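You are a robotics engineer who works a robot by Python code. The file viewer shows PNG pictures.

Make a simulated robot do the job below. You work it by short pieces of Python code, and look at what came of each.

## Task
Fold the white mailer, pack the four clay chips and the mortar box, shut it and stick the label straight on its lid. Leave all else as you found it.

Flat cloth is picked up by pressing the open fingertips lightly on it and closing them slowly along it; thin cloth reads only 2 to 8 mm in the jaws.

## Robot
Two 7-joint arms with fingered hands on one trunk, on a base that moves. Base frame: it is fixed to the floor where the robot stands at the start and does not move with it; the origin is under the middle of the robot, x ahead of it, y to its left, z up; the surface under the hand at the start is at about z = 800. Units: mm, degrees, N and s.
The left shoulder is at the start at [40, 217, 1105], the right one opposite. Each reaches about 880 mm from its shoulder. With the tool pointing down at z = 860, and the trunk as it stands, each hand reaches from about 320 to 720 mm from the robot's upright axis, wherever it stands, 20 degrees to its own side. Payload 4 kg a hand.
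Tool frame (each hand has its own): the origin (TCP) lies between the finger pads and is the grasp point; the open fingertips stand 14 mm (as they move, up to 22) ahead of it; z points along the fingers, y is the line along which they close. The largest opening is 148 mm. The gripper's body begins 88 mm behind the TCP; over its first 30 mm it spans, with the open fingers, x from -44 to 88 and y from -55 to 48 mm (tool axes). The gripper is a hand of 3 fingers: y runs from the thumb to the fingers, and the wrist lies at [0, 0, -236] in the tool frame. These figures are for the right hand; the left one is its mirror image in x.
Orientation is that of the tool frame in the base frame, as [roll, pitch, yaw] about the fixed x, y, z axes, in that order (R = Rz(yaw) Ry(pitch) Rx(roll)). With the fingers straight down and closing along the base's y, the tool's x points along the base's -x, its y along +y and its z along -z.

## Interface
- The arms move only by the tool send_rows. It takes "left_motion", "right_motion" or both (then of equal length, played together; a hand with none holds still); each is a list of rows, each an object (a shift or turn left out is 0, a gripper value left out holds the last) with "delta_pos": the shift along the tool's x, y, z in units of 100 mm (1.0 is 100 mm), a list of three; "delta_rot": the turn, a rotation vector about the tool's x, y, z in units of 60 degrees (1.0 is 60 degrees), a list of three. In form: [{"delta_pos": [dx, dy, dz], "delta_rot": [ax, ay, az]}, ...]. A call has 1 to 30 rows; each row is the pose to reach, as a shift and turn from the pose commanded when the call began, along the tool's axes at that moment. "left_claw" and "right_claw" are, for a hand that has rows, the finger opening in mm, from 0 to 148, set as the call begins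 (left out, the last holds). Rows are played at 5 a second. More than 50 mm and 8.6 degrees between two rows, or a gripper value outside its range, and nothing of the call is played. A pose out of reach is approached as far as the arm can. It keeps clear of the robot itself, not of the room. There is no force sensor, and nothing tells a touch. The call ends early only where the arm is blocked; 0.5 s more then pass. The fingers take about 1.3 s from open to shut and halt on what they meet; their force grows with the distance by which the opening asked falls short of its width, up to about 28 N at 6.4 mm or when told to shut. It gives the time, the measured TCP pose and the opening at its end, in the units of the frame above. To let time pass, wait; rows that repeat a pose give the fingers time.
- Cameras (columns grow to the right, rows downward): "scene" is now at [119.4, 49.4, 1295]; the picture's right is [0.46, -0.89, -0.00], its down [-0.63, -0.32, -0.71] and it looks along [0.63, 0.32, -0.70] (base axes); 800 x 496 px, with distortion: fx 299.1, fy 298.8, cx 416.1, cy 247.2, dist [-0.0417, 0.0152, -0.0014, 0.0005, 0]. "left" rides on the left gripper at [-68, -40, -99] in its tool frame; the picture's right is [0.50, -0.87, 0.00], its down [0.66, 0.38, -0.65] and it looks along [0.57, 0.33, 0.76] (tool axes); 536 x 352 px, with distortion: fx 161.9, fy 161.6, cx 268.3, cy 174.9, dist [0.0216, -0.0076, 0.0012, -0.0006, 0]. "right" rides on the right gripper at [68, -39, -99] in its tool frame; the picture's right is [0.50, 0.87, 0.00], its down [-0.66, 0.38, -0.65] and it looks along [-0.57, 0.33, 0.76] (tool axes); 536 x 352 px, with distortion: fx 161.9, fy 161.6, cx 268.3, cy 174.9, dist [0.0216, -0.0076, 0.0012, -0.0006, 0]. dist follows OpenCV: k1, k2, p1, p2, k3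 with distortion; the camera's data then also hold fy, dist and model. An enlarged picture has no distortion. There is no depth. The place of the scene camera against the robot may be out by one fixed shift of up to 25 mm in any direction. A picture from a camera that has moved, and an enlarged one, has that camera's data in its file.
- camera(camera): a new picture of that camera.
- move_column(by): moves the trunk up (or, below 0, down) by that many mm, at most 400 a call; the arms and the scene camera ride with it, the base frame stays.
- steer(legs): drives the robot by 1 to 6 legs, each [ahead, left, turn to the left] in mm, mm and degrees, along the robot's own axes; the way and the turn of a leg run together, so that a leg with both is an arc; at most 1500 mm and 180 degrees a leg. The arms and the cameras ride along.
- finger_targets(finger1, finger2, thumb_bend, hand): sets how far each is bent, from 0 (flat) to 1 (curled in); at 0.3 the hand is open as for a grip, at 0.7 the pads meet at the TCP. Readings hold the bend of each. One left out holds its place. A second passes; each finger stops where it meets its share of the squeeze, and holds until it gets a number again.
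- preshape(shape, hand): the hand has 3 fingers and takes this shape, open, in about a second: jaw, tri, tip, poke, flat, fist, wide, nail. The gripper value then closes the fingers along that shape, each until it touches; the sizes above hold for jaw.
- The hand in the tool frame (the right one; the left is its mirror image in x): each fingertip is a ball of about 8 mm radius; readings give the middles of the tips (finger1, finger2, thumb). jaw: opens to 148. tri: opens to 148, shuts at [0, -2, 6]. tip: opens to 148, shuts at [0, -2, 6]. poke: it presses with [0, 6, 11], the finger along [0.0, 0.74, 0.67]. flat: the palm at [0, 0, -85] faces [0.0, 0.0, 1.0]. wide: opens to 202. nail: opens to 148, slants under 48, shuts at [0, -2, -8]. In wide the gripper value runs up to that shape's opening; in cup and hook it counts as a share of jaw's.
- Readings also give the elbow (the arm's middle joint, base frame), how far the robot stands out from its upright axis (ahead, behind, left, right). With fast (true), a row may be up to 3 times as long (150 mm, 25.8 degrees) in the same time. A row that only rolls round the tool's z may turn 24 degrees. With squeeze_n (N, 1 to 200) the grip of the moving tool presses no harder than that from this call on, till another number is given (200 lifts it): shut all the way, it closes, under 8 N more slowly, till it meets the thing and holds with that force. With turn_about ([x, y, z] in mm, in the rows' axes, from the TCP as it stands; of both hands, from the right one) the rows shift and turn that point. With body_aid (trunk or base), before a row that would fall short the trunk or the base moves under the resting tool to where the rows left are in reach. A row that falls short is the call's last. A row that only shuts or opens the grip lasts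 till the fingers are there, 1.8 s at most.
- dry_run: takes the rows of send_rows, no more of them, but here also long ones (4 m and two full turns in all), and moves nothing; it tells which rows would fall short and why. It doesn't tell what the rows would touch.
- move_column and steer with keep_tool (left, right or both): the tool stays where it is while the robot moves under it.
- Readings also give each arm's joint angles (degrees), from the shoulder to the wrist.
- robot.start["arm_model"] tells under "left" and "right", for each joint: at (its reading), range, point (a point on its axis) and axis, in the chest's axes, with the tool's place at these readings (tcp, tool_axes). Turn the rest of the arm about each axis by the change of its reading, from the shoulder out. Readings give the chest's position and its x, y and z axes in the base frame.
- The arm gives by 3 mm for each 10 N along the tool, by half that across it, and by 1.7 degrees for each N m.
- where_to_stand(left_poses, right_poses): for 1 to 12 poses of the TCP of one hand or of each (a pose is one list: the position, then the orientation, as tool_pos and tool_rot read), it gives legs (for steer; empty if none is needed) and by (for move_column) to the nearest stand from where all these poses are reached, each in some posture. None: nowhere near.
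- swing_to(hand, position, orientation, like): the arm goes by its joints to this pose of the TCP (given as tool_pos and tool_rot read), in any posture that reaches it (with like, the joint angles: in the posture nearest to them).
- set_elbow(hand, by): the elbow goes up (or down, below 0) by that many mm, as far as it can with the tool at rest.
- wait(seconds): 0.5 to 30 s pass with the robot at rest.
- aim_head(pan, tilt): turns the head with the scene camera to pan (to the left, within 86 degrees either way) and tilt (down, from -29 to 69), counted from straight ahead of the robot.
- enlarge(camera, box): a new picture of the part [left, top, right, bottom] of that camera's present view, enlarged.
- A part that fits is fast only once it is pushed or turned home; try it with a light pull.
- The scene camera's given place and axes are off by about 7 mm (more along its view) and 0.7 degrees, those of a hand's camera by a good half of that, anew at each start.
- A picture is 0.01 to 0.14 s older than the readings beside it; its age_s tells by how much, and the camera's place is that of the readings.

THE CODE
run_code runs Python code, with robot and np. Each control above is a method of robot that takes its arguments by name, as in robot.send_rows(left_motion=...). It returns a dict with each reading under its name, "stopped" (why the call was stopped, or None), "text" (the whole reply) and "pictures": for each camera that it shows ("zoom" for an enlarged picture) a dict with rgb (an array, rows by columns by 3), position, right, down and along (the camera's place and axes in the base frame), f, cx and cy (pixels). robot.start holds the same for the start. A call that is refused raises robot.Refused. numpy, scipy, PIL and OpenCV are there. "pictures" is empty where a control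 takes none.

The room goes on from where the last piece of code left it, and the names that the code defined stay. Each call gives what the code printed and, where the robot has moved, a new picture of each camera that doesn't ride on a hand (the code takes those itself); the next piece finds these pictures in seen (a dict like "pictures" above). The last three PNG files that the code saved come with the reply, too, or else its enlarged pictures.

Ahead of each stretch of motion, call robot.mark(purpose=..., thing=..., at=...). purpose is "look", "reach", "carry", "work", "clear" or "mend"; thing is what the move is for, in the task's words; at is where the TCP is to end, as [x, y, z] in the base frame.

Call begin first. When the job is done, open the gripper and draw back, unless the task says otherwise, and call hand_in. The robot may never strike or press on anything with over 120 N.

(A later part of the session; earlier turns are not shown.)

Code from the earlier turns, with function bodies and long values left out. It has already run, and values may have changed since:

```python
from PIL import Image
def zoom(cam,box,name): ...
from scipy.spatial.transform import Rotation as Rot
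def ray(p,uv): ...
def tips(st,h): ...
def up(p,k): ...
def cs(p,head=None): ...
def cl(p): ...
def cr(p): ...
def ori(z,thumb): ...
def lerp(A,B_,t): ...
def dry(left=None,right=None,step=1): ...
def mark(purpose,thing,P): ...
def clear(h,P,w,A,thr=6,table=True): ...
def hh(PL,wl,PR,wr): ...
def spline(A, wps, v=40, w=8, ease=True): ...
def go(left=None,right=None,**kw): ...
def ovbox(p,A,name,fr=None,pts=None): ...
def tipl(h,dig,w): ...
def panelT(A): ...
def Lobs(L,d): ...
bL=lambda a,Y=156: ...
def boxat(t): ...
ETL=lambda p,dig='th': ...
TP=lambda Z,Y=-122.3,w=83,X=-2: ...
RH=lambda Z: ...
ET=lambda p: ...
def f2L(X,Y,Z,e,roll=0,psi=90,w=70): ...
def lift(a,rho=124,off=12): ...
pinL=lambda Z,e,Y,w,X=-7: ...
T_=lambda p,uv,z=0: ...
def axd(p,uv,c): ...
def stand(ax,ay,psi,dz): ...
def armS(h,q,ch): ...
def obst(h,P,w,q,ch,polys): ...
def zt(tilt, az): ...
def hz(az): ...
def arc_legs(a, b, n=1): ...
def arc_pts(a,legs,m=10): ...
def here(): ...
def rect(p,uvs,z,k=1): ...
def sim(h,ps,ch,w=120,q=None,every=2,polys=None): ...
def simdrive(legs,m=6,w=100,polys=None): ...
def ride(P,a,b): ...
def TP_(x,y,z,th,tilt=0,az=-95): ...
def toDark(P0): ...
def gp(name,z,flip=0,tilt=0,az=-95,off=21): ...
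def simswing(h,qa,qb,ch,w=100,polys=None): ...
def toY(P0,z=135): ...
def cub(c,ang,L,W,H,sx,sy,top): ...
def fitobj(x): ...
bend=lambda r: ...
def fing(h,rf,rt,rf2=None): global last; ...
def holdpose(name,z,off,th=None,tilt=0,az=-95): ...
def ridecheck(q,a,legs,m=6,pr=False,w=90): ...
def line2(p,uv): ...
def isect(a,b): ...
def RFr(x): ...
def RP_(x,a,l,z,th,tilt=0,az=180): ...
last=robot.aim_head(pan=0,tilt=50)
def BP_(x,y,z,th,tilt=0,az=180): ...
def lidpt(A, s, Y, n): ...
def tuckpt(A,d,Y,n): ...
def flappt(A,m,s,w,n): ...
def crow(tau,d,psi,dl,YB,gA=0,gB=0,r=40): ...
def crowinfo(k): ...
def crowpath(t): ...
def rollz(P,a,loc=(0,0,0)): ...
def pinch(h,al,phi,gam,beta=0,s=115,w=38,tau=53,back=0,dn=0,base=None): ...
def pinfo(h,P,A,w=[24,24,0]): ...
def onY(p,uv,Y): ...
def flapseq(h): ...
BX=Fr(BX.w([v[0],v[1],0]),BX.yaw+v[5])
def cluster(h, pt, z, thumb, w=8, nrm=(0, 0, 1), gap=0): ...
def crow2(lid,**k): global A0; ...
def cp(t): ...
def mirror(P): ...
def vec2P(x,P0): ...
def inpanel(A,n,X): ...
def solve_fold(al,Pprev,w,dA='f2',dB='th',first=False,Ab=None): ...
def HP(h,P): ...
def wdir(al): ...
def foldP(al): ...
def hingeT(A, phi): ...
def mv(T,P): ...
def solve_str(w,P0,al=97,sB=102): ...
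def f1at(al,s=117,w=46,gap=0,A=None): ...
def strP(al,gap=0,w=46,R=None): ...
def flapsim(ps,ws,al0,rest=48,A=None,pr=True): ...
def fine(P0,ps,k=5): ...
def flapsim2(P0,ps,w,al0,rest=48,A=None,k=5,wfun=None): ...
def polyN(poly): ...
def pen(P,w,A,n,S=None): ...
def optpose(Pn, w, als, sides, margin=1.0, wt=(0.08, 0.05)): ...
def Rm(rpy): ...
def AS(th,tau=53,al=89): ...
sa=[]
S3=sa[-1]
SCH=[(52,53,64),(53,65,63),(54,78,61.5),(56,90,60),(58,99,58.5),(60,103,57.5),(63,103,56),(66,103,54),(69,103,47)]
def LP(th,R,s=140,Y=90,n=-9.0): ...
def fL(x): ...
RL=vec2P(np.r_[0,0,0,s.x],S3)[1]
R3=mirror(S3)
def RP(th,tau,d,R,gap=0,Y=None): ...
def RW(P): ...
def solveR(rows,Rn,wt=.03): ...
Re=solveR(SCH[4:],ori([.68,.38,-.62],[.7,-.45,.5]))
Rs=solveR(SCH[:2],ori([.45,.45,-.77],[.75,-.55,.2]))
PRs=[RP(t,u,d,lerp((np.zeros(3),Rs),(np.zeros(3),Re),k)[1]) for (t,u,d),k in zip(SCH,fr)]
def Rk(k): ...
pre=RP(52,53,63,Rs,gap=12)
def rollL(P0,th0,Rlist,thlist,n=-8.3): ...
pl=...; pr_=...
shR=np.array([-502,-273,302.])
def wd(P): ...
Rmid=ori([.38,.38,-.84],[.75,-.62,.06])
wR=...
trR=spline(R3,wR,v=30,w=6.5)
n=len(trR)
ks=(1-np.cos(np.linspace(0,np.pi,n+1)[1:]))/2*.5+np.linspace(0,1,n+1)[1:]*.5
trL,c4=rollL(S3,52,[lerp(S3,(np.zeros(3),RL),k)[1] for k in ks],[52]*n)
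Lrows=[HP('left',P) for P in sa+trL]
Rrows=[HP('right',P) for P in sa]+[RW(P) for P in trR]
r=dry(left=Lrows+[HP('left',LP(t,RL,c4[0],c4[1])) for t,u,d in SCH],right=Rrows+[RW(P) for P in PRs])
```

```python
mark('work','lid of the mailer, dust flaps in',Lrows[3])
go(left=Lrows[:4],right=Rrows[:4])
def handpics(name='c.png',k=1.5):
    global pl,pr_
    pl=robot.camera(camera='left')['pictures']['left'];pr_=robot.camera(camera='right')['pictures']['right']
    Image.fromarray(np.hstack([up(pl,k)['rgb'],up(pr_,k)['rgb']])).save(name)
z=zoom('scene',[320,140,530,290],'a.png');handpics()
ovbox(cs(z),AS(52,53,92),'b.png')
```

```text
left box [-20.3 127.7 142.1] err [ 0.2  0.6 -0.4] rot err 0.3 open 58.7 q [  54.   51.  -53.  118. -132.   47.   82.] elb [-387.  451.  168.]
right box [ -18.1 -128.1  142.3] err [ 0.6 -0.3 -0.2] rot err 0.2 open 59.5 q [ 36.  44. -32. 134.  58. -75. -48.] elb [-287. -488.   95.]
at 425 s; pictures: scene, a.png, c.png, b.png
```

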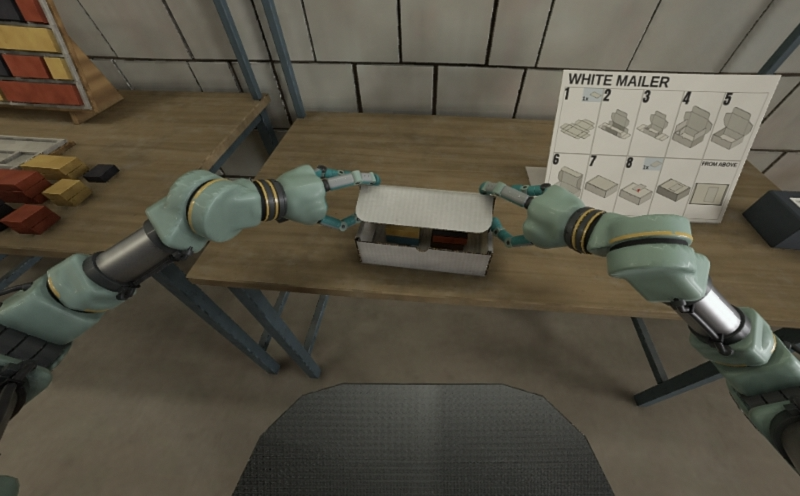

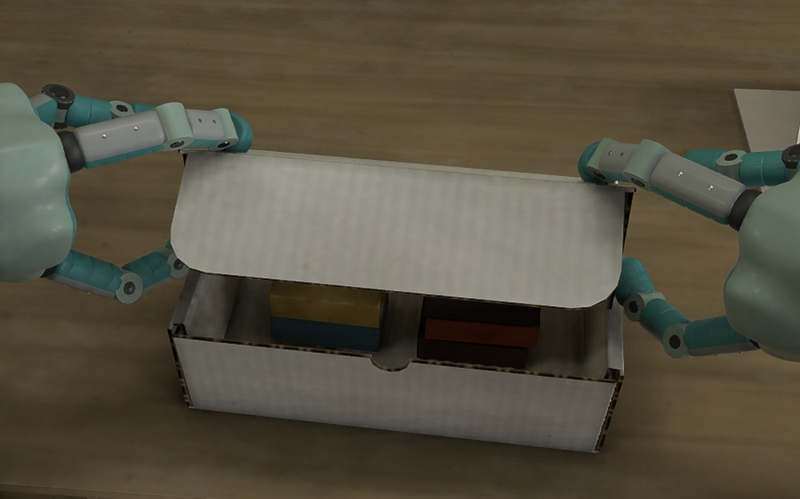

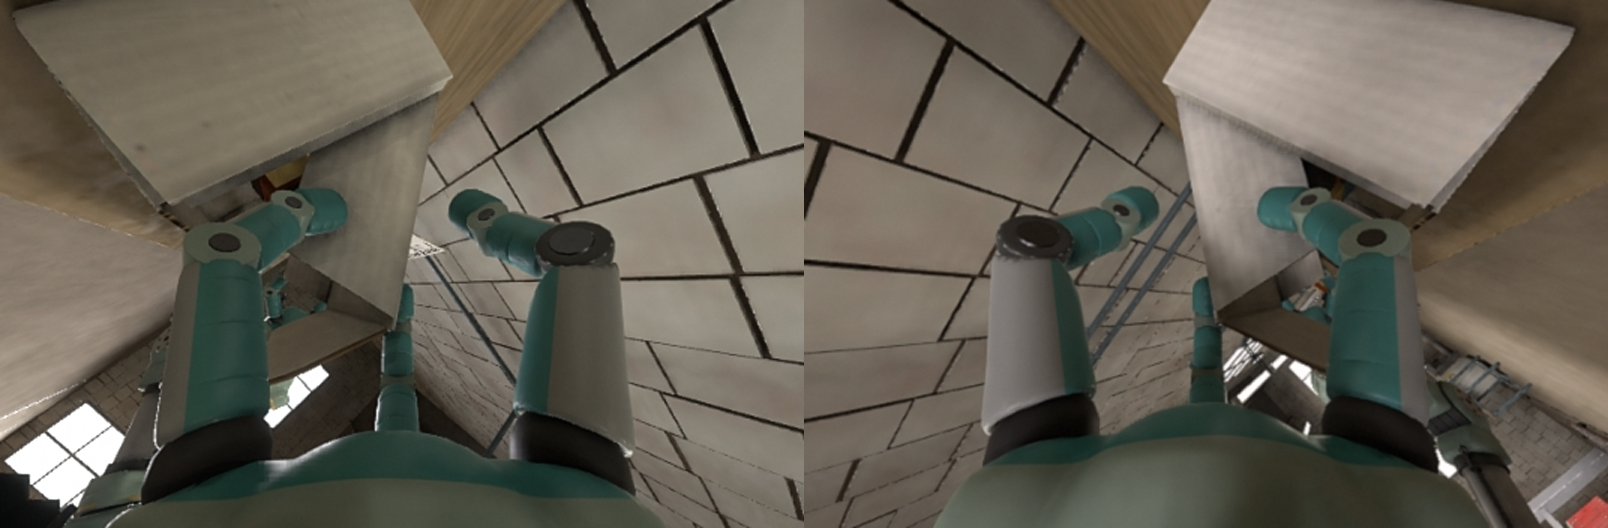

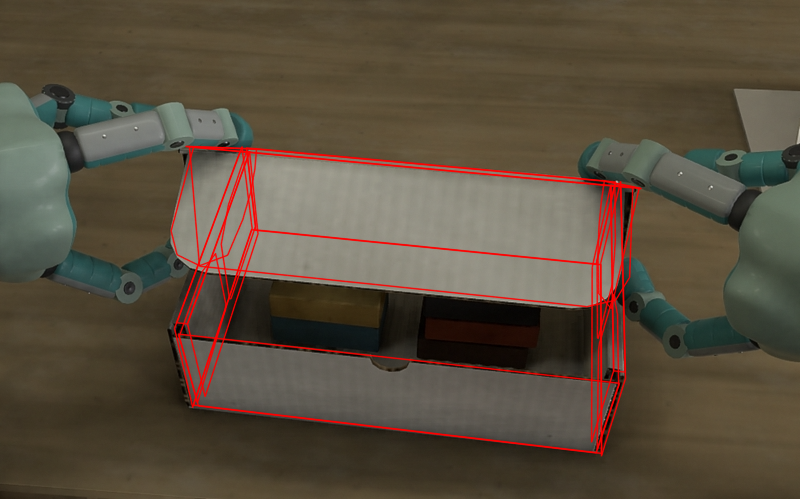

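```python
mark('reach','tuck flap of the lid',Rrows[-1])
go(left=Lrows[4:],right=Rrows[4:])
z=zoom('scene',[320,140,530,290],'a.png');handpics()
ovbox(cl(up(pl,1.5)),AS(52,53,89),'c1.png');ovbox(cr(up(pr_,1.5)),AS(52,53,89),'c2.png')
Image.fromarray(np.hstack([np.array(Image.open('c1.png')),np.array(Image.open('c2.png'))])).save('c.png')
ovbox(cs(z),AS(52,53,89),'b.png');Image.fromarray(z['rgb']).save('a.png')
```

```text
left box [-19.4 130.8 165.8] err [ 0.2 -0.2  1.4] rot err 0.3 open 59.5 q [  98.   27.  -86.   82. -117.  109.   44.] elb [-253.  342.  357.]
right box [-141.1   42.7  175.5] err [ 0.7 -0.5 -0.3] rot err 0.2 open 59.7 q [  83.   17.  -70.  131.   98. -119.    5.] elb [-136. -304.  273.]
at 427 s; pictures: scene, c.png, b.png, a.png
```

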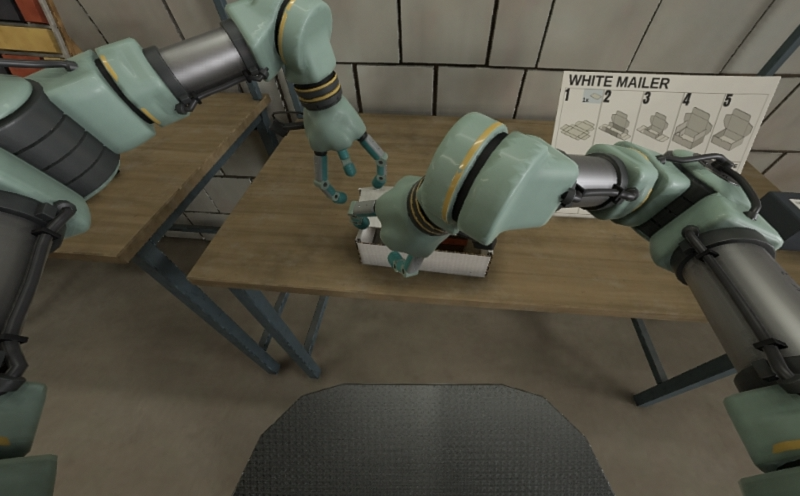

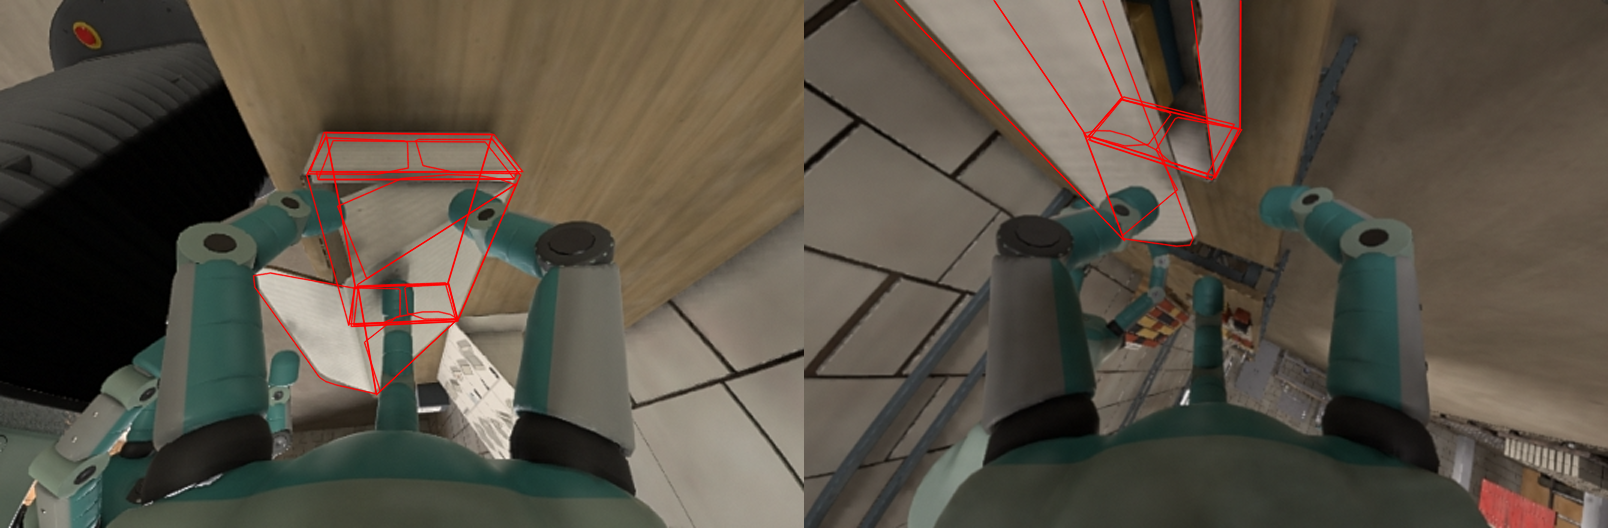

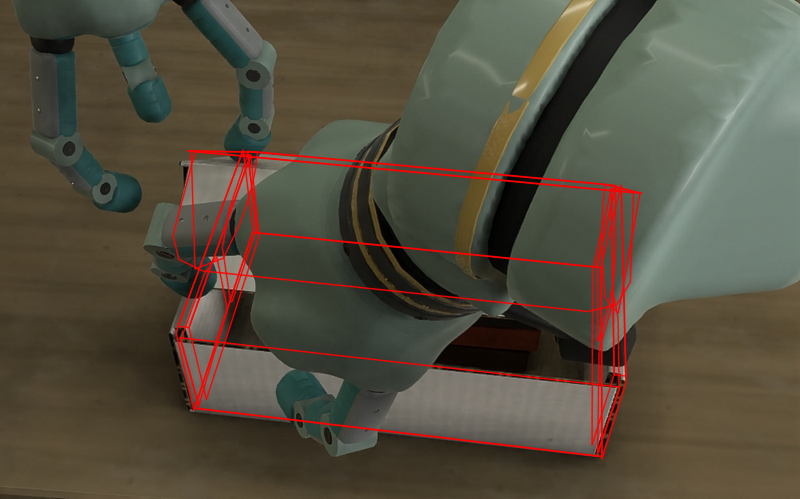

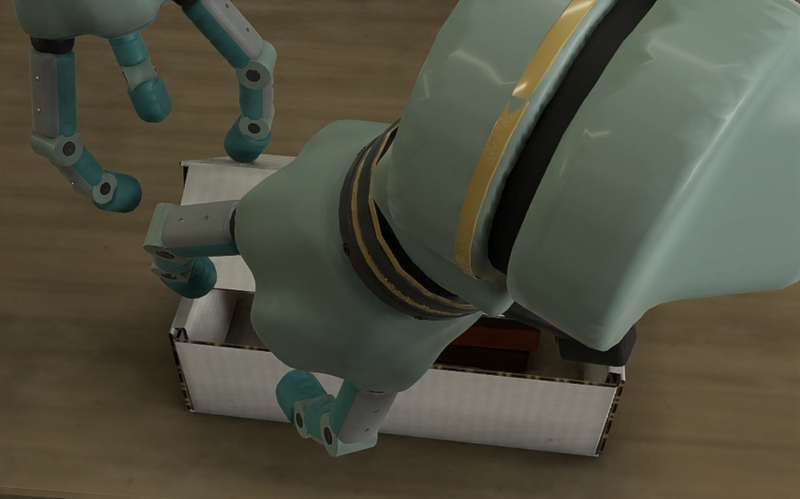

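```python
zl=zoom('left',[150,70,380,280],'a.png');zr=zoom('right',[130,0,380,190],'b.png')
def big(p,A,name,k=2):
    ovbox(up(p,k),A,name)
big(cl(zl),AS(53,53,89),'a.png');big(cr(zr),AS(53,53,89),'b.png')
```

```text
at 427 s; pictures: a.png, b.png
```

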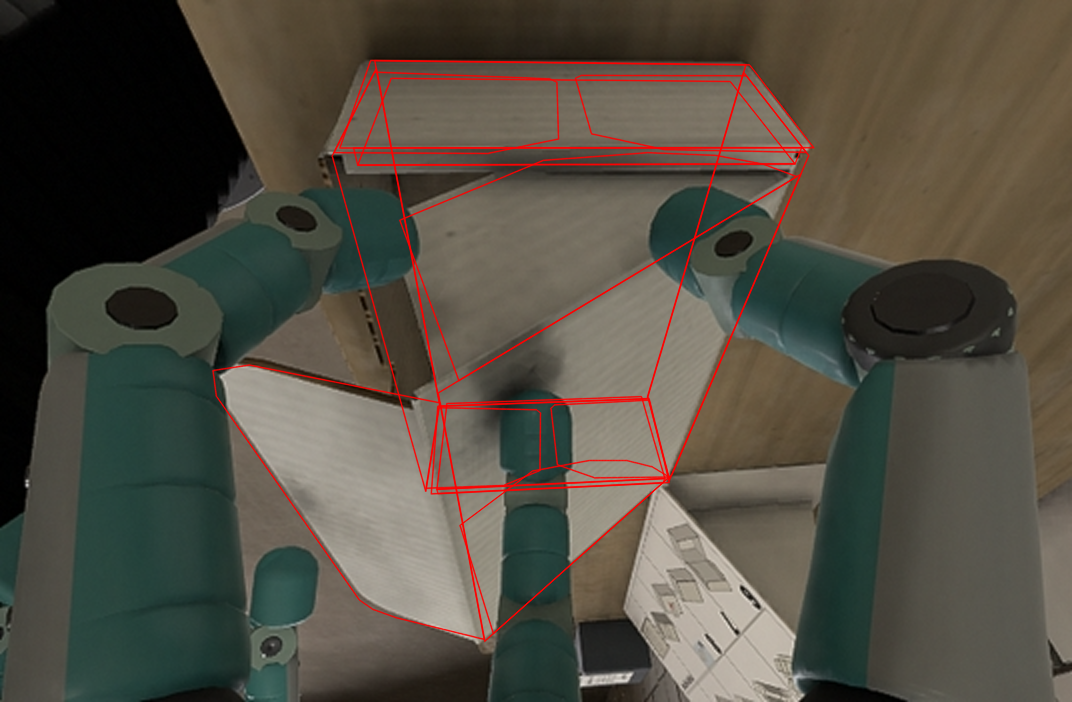

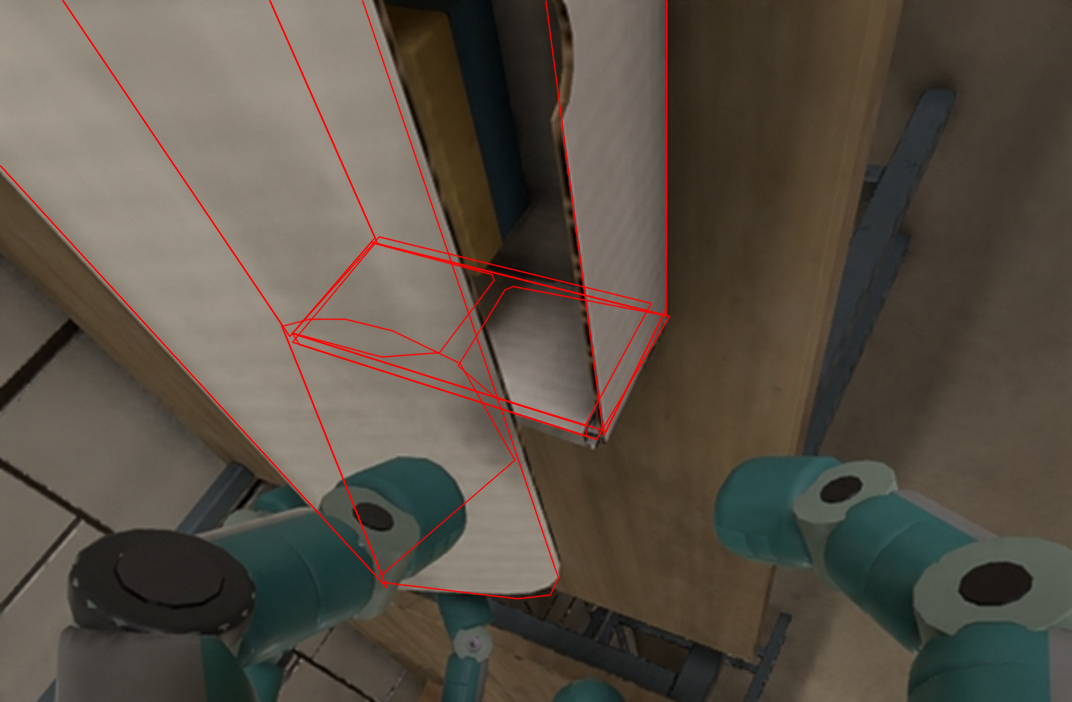

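```python
SC=[(53.5,53,63),(54,63,62.3),(54.5,73,61.5),(55.3,82,60.6),(56.5,90,59.6),(58,96.5,58.5),(60,101,57.3),(62,103,56)]
fr=[0,.18,.37,.55,.73,.88,.97,1]
PRs=[RP(t,u,d,lerp((np.zeros(3),Rs),(np.zeros(3),Re),k)[1]) for (t,u,d),k in zip(SC,fr)]
PLs,c5=rollL(trL[-1],52,[RL]*len(SC),[t-1.5 for t,u,d in SC])
Lrows=[HP('left',P) for P in PLs];Rrows=[RW(P) for P in PRs]
r=dry(left=Lrows,right=Rrows)
if 'every row is in reach' in r['text']:
    mark('work','tuck flap of the lid',Rrows[-1])
    go(left=Lrows,right=Rrows)
    z=zoom('scene',[320,160,530,300],'a.png')
    zl=zoom('left',[150,70,380,280],'b.png');zr=zoom('right',[130,0,380,230],'c.png')
    big(cl(zl),AS(62,103,89),'b.png');big(cr(zr),AS(62,103,89),'c.png')
```

```text
every row is in reach
left fingertips at the last pose, as now bent (base frame): [[192.0, 493.0, 936.0], [243.0, 454.0, 945.0], [253.0, 519.0, 939.0]]
right fingertips at the last pose, as now bent (base frame): [[182.0, 357.0, 846.0], [169.0, 408.0, 884.0], [222.0, 372.0, 896.0]]
left box [-30.9 130.8 147.6] err [-0.3 -0.2 -0.3] rot err 0.4 open 59.7 q [  97.   29.  -86.   86. -117.  108.   47.] elb [-254.  350.  344.]
right box [-111.5   41.8   80.6] err [-0.7  0.6 -0. ] rot err 0.4 open 60.2 q [  70.   14.  -88.  132.   65. -130.   -1.] elb [-158. -289.  177.]
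at 430 s; pictures: scene, a.png, b.png, c.png
```

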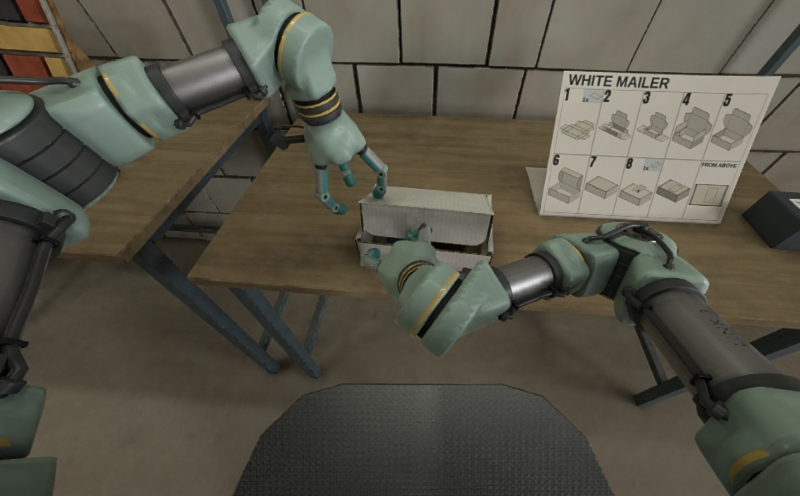

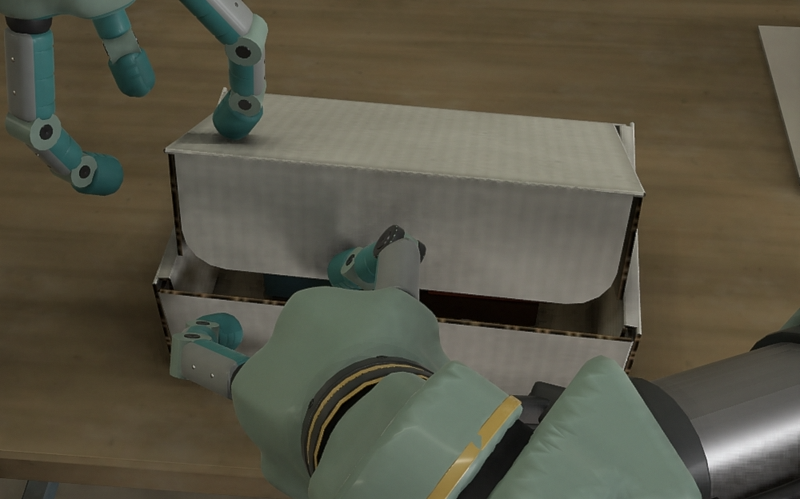

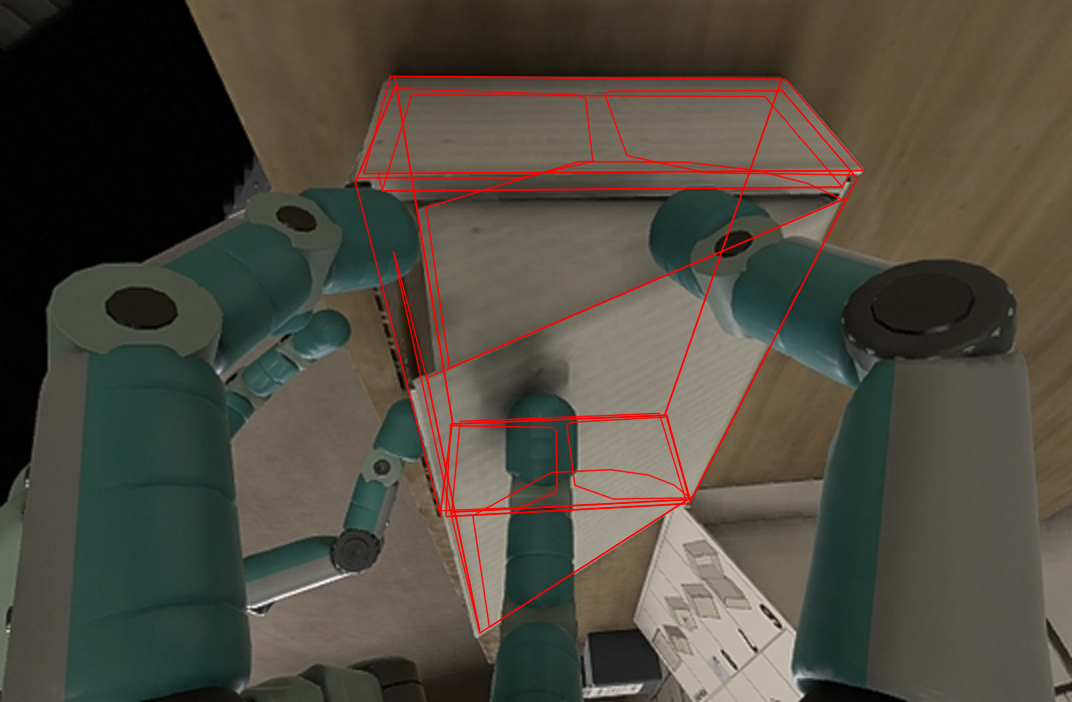

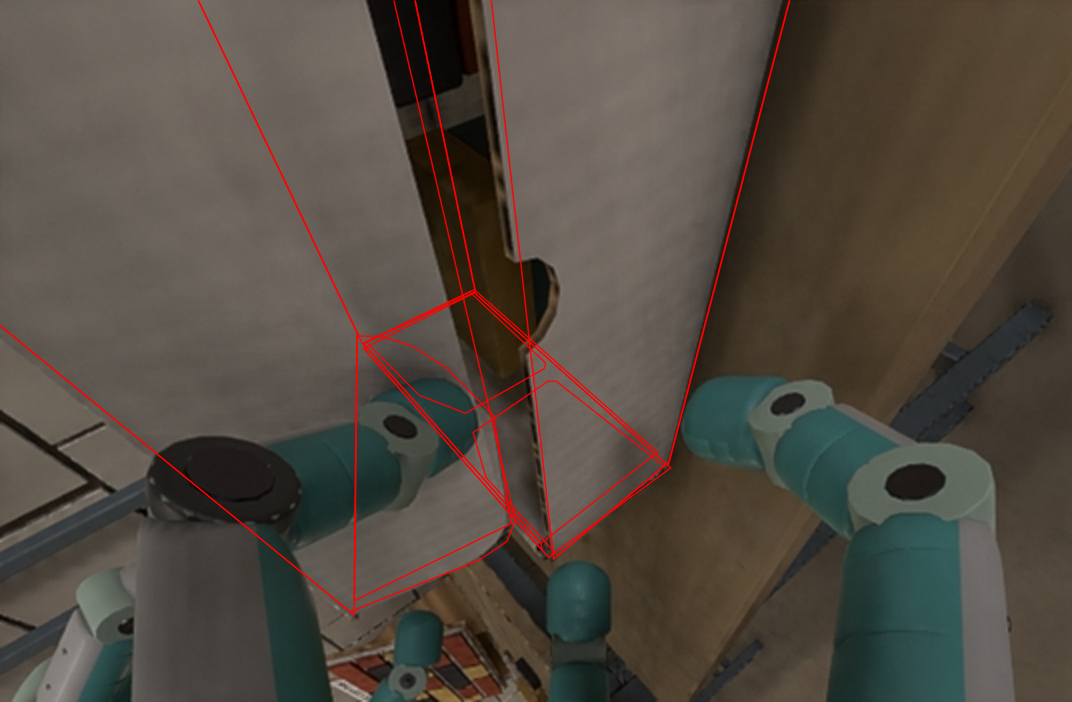

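```python
def lplane(p,uv1,uv2):
    a=np.array(ray(p,uv1)).ravel()[-3:];b=np.array(ray(p,uv2)).ravel()[-3:];n=BX.R.T@np.cross(a,b);n/=np.linalg.norm(n);return n,BX.l(p['position'])
def lineXZ(pls,Y=0):
    A=np.array([[n[0],n[2]] for n,c in pls]);b=np.array([n@c-n[1]*Y for n,c in pls]);return np.linalg.lstsq(A,b,rcond=None)[0]
ZR=up(cr(zr),2);ZS=cs(z)
tk=[lplane(ZR,(370,0),(465,370)),lplane(ZS,(225,268),(575,304))]
fw=[lplane(ZR,(479,0),(544,545)),lplane(ZS,(160,292),(630,339))]
cz=[lplane(ZR,(0,338),(150,447)),lplane(ZS,(168,151),(643,194))]
for Y in (-90,0,90): print(Y,'tuck tip',lineXZ(tk,Y),'wall top',lineXZ(fw,Y),'crease',lineXZ(cz,Y))
print(BX.l(np.array(tips(last,'right'))),BX.l(np.array(tips(last,'left'))))
```

```text
-90 tuck tip [-75.99  84.92] wall top [-87.59  75.66] crease [-64.94 153.32]
0 tuck tip [-78.4   86.75] wall top [-92.39  79.7 ] crease [-61.55 149.19]
90 tuck tip [-80.81  88.59] wall top [-97.18  83.74] crease [-58.16 145.07]
[[-123.14   26.18   47.29]
 [-117.71   78.42   85.09]
 [ -81.88   24.69   99.19]] [[-64.54 147.78 137.67]
 [-29.37  92.94 147.06]
 [  1.73 149.41 141.23]]
at 430 s; pictures: none, as the robot has not moved
```

```python
zl2=zoom('left',[205,110,285,240],'a.png')
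im=up(zl2,2.5)['rgb'];Image.fromarray(np.clip(im.astype(float)*1.6,0,255).astype(np.uint8)).save('a.png')
big(cl(zl2),AS(62,103,89),'b.png',2.5)
def onZ(pl_,Z,Y): n,c=pl_;return (n@c-n[1]*Y-n[2]*Z)/n[0]
for Y in (-60,0,60): print(Y,'wall X @74: R',onZ(fw[0],74,Y),'S',onZ(fw[1],74,Y),' tip X @83: R',onZ(tk[0],83,Y),'S',onZ(tk[1],83,Y),'@86',onZ(tk[0],86,Y),onZ(tk[1],86,Y))
```

```text
-60 wall X @74: R -84.31241865480224 S -86.6785799808047  tip X @83: R -70.8761990151492 S -74.55640979486299 @86 -77.88738890104953 -77.20906367147192
0 wall X @74: R -83.14046313360245 S -87.62435384072947  tip X @83: R -69.62957262249301 S -75.08355767002143 @86 -76.64076250839337 -77.73621154663037
60 wall X @74: R -81.96850761240266 S -88.57012770065427  tip X @83: R -68.38294622983685 S -75.61070554517987 @86 -75.39413611573718 -78.26335942178882
at 430 s; pictures: a.png, b.png
```

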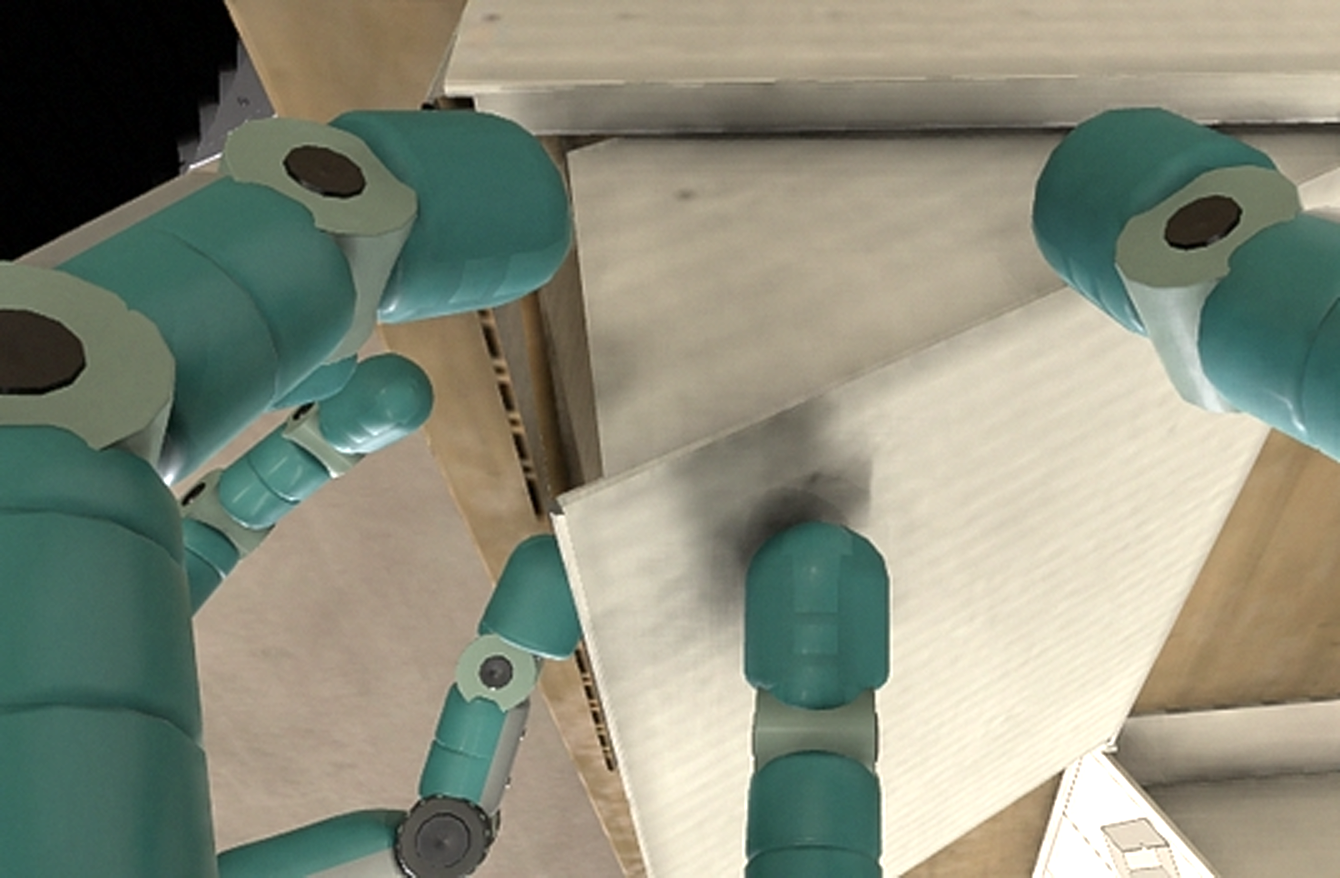

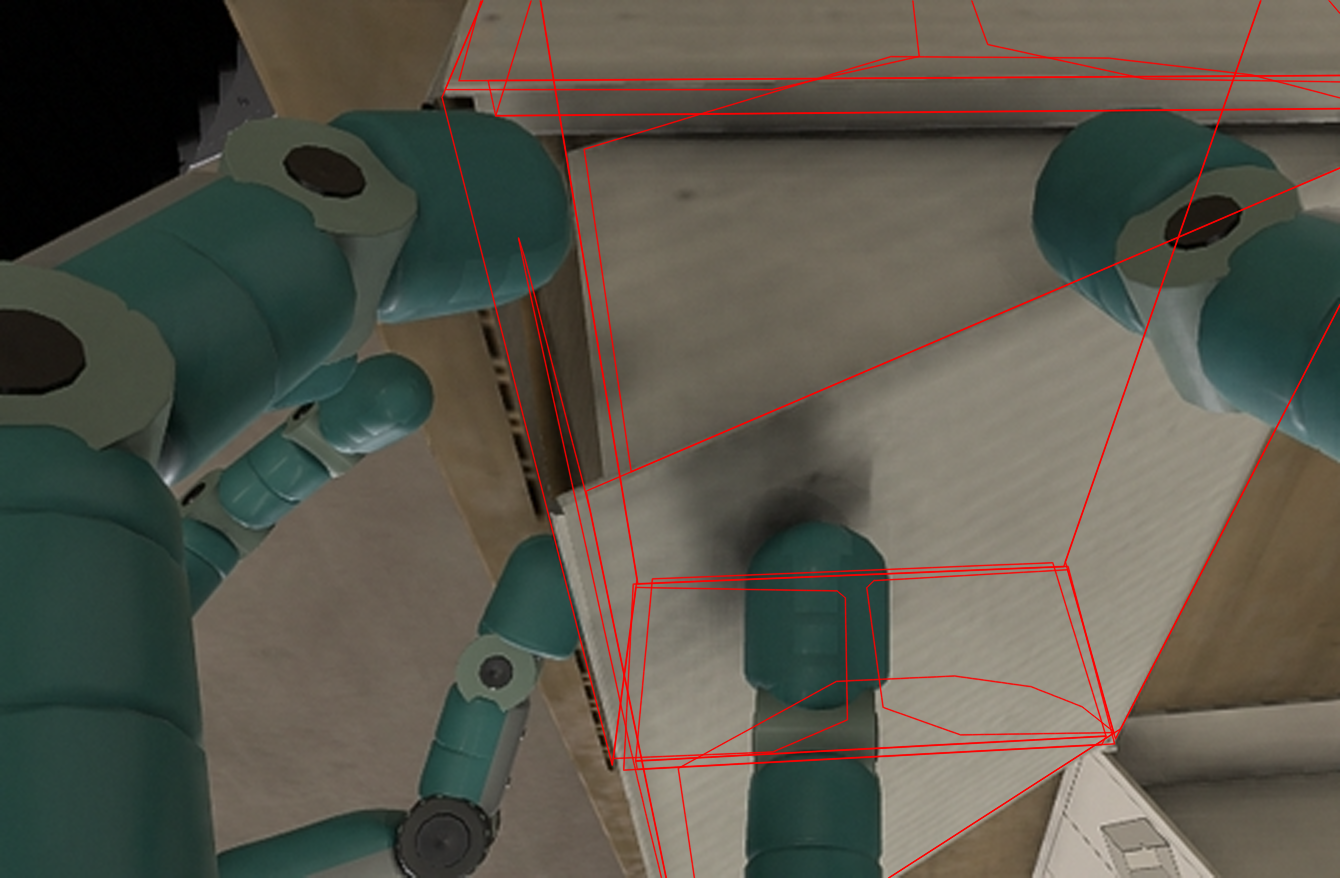

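```python
SC=[(64,103,55),(66,103,52.5),(68,102,48.5),(70,100,43.5)]
PRs=[RP(t,u,d,Re) for t,u,d in SC]
for (t,u,d),P in zip(SC,PRs): print(P[0].round(),clear('right',P,60,AS(t,u),14),tuckpt(AS(t,u),69,0,0).round())
PRs+=[(PRs[-1][0]+[-8,0,3],Re),(PRs[-1][0]+[-22,-3,10],Re)]
PLs2,c6=rollL(PLs[-1],60.5,[RL]*6,[62.5,64.5,66.5,68.5,69.5,70.5])
Lrows=[HP('left',P) for P in PLs2];Rrows=[RW(P) for P in PRs]
r=dry(left=Lrows,right=Rrows)
if 'every row is in reach' in r['text']:
    mark('work','lid of the mailer, tuck in',Lrows[-1])
    go(left=Lrows,right=Rrows)
    z=zoom('scene',[320,160,530,300],'a.png')
    zl=zoom('left',[150,70,380,280],'b.png');zr=zoom('right',[130,0,380,230],'c.png')
    big(cl(zl),AS(72,92,89),'b.png');big(cr(zr),AS(72,92,89),'c.png')
```

```text
[-114.   41.   76.] {'F': ('thT', 10.4), 'tuck': ('thT', 0.6)} [-77.   0.  77.]
[-114.   41.   72.] {'F': ('thT', 7.1), 'tuck': ('thT', 0.6)} [-77.   0.  72.]
[-115.   41.   71.] {'F': ('thT', 5.4), 'tuck': ('thT', 0.6)} [-78.   0.  66.]
[-116.   41.   71.] {'F': ('thT', 5.0), 'tuck': ('thT', 0.6)} [-80.   0.  61.]
every row is in reach
left fingertips at the last pose, as now bent (base frame): [[183.0, 489.0, 915.0], [236.0, 451.0, 924.0], [244.0, 515.0, 918.0]]
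right fingertips at the last pose, as now bent (base frame): [[160.0, 346.0, 846.0], [147.0, 396.0, 884.0], [199.0, 359.0, 897.0]]
left box [-40.1 132.6 128.3] err [0.2 1.6 1.6] rot err 0.6 open 58.8 q [  94.   30.  -86.   90. -118.  106.   50.] elb [-259.  359.  327.]
right box [-134.8   36.9   81. ] err [ 0.5 -1.2  0.4] rot err 0.3 open 59.9 q [  68.   13.  -88.  136.   71. -139.    8.] elb [-159. -273.  169.]
at 432 s; pictures: scene, a.png, b.png, c.png
```

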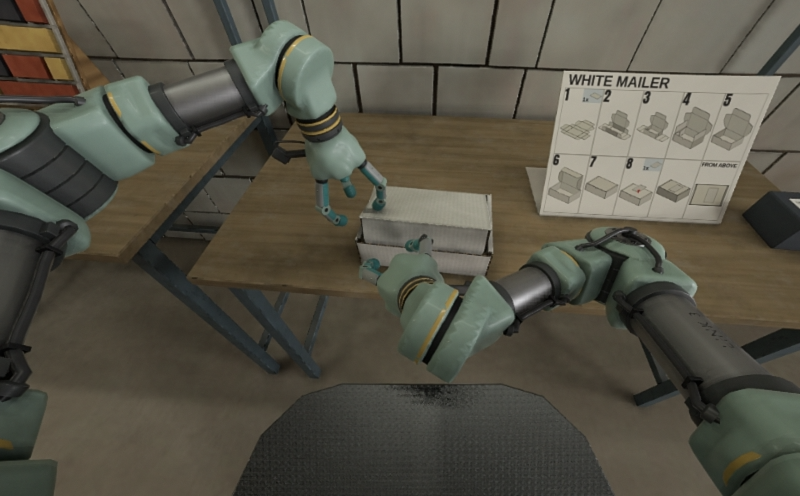

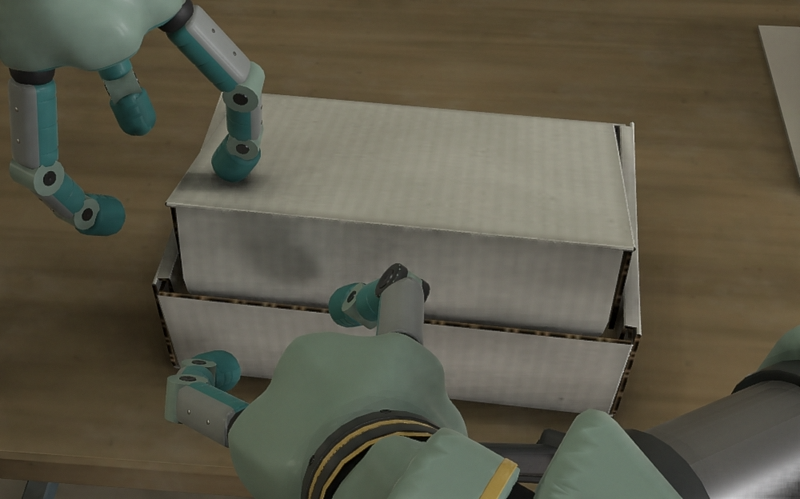

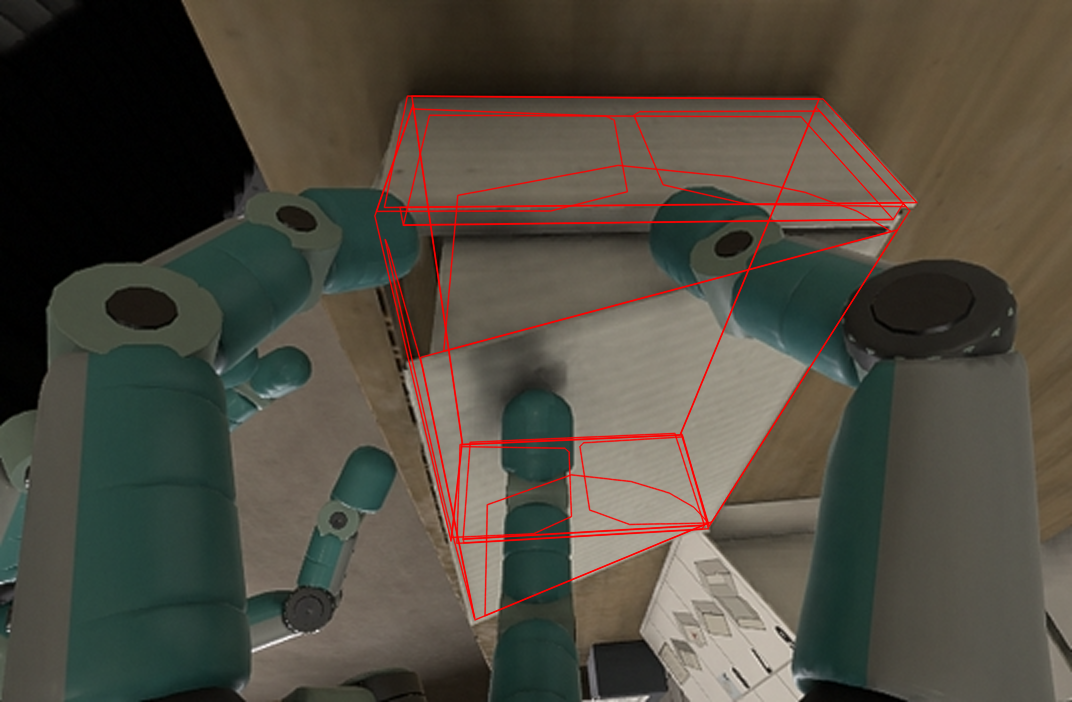

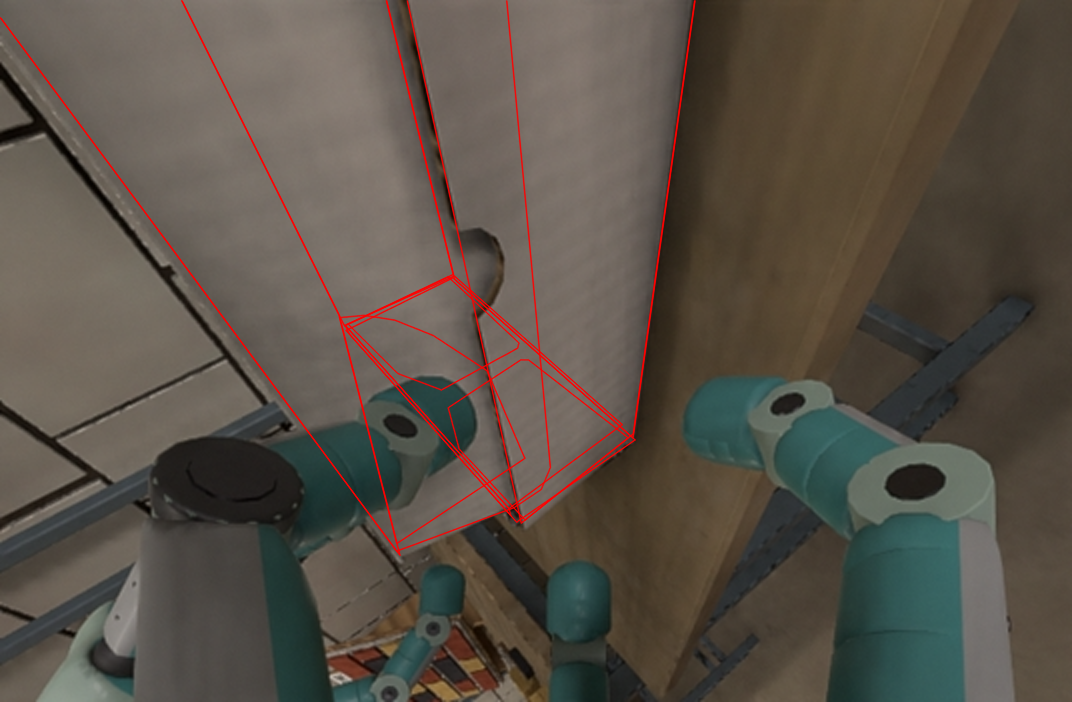

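```python
PLs3,c7=rollL(PLs2[-1],70.5,[RL]*8,[74,77.5,81,84,86.5,88.5,90,91])
print([ (P[0]+P[1]@tipl('left','f2',60)).round(1) for P in PLs3[-2:]],clear('left',PLs3[-1],60,AS(90.5,87),14))
Rb=(np.array([-160,-40,135.]),ori([.45,.3,-.84],[.8,-.55,.2]))
PRb=spline(PRs[-1],[(PRs[-1][0]+[-14,-20,18],lerp(PRs[-1],Rb,.3)[1]),Rb],v=14,w=4);print(len(PRb))
Lrows=[HP('left',P) for P in PLs3];Rrows=[RW(P) for P in PRb]
r=dry(left=Lrows,right=Rrows)
if 'every row is in reach' in r['text']:
    mark('work','lid of the mailer, pressed home',Lrows[-1])
    go(left=Lrows,right=Rrows)
    print(BX.l(np.array(tips(last,'left'))))
    z=zoom('scene',[320,160,530,300],'a.png')
    zl=zoom('left',[150,70,400,280],'b.png');zr=zoom('right',[130,0,400,230],'c.png')
    big(cl(zl),AS(90,87,89),'b.png');big(cr(zr),AS(90,87,89),'c.png')
```

```text
[array([-47.3,  93.3,  82.2]), array([-47.3,  93.3,  79.9])] {'lid': ('f2T', -1.7), 'dL': ('f2T', 13.9), 'oL': ('f1T', 13.9)}
8
every row is in reach
left fingertips at the last pose, as now bent (base frame): [[176.0, 487.0, 869.0], [227.0, 448.0, 878.0], [237.0, 512.0, 872.0]]
right fingertips at the last pose, as now bent (base frame): [[154.0, 262.0, 908.0], [160.0, 318.0, 940.0], [211.0, 277.0, 937.0]]
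left box [-49.1 132.   83.5] err [-1.2  1.   2.8] rot err 0.7 open 59.3 q [  89.   32.  -86.   93. -120.  102.   53.] elb [-260.  366.  298.]
right box [-157.8  -39.5  135.4] err [-0.3  0.5  0.4] rot err 0.4 open 59.9 q [  81.   25.  -72.  141.  109. -130.   14.] elb [-141. -348.  256.]
[[-82.79 148.83  73.54]
 [-49.15  93.79  82.49]
 [-16.51 150.54  76.88]]
at 435 s; pictures: scene, a.png, b.png, c.png
```

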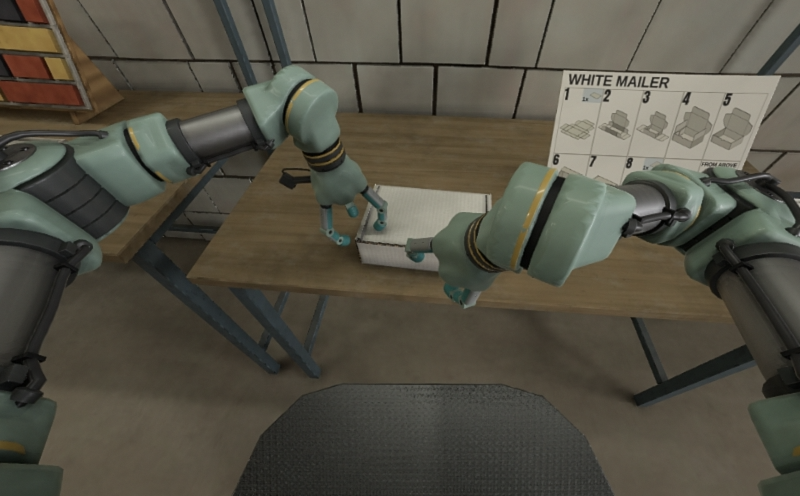

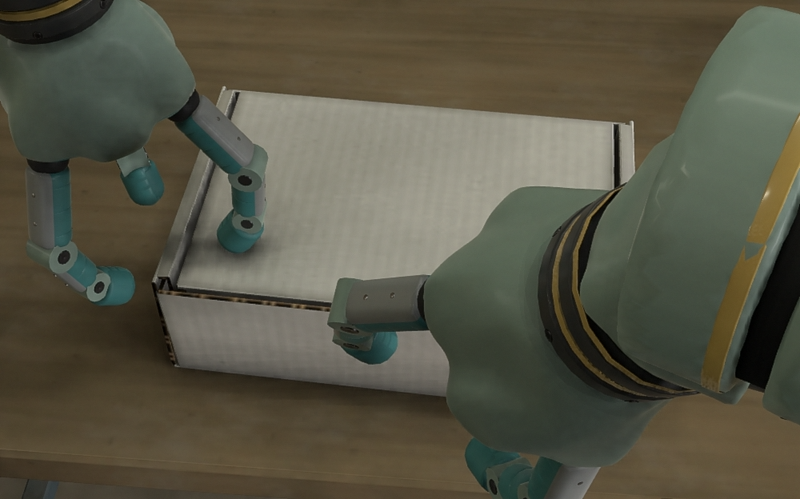

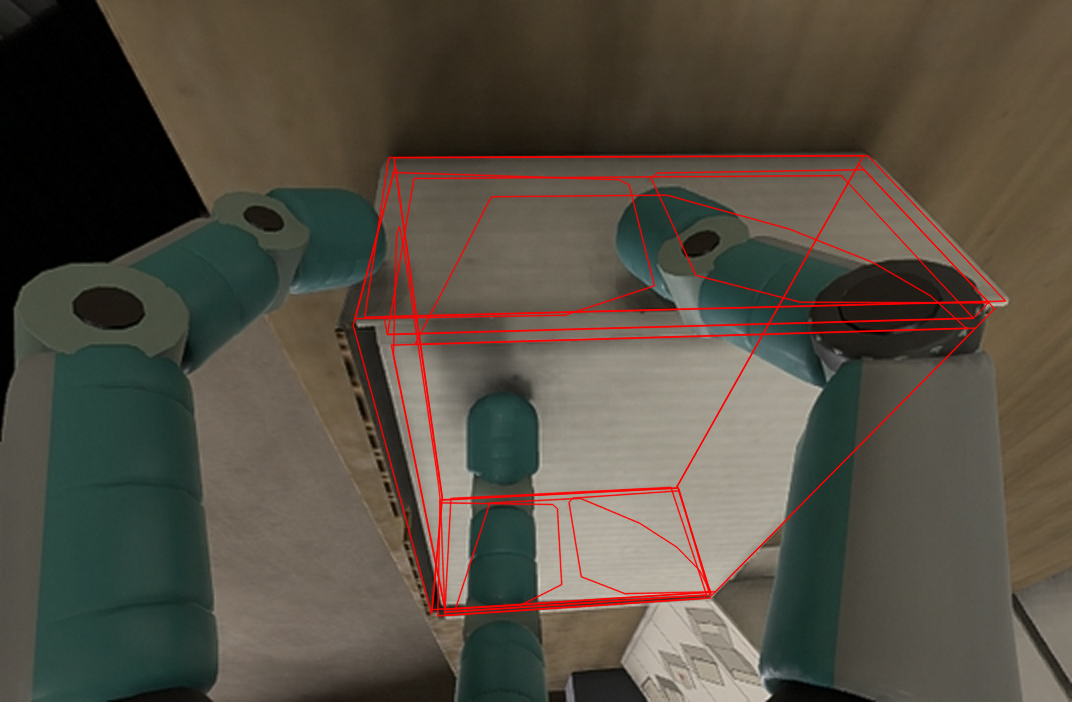

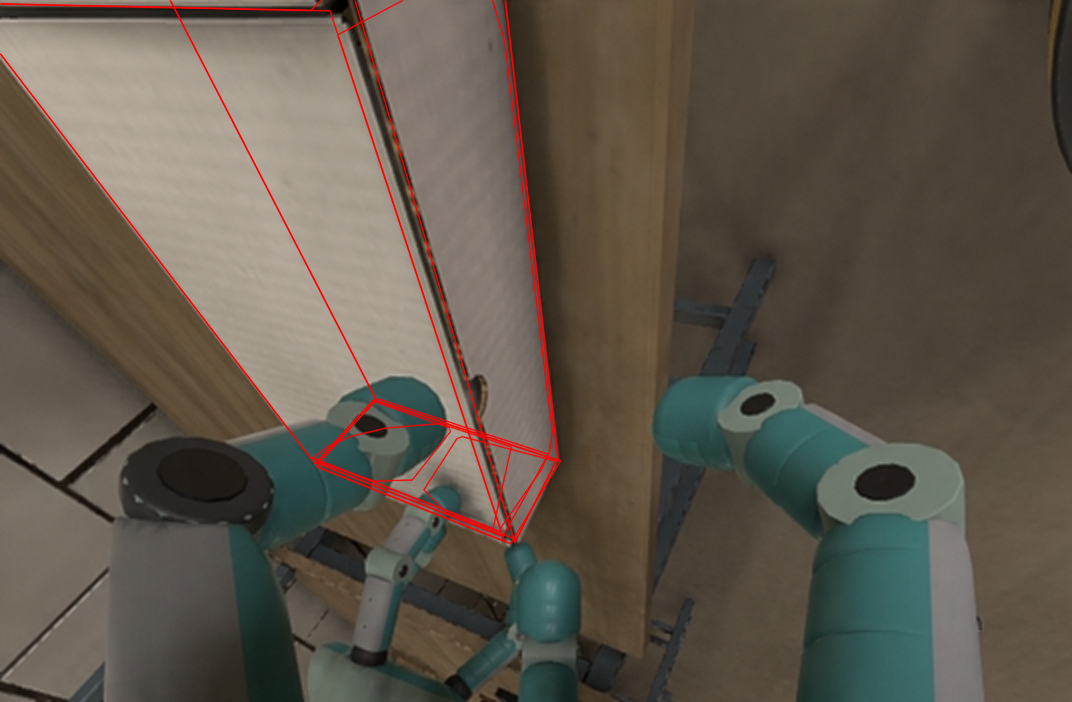

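```python
P=PLs3[-1];Pp=(P[0]+[0,0,-2.5],P[1])
go(left=[HP('left',Pp)])
print(BX.l(np.array(tips(last,'left'))))
zS1=zoom('scene',[350,175,440,260],'a.png')
```

```text
left box [-49.6 132.   83.3] err [-1.6  0.9  5.1] rot err 0.9 open 59.3 q [  89.   32.  -86.   93. -120.  102.   53.] elb [-262.  367.  296.]
right box [-158.   -39.6  135.5] err [-0.5  0.4  0.5] rot err 0.2 open 59.9 q [  81.   25.  -72.  141.  109. -130.   13.] elb [-141. -348.  256.]
[[-83.22 148.76  73.23]
 [-48.96  93.52  83.5 ]
 [-16.95 150.48  76.69]]
at 436 s; pictures: scene, a.png
```

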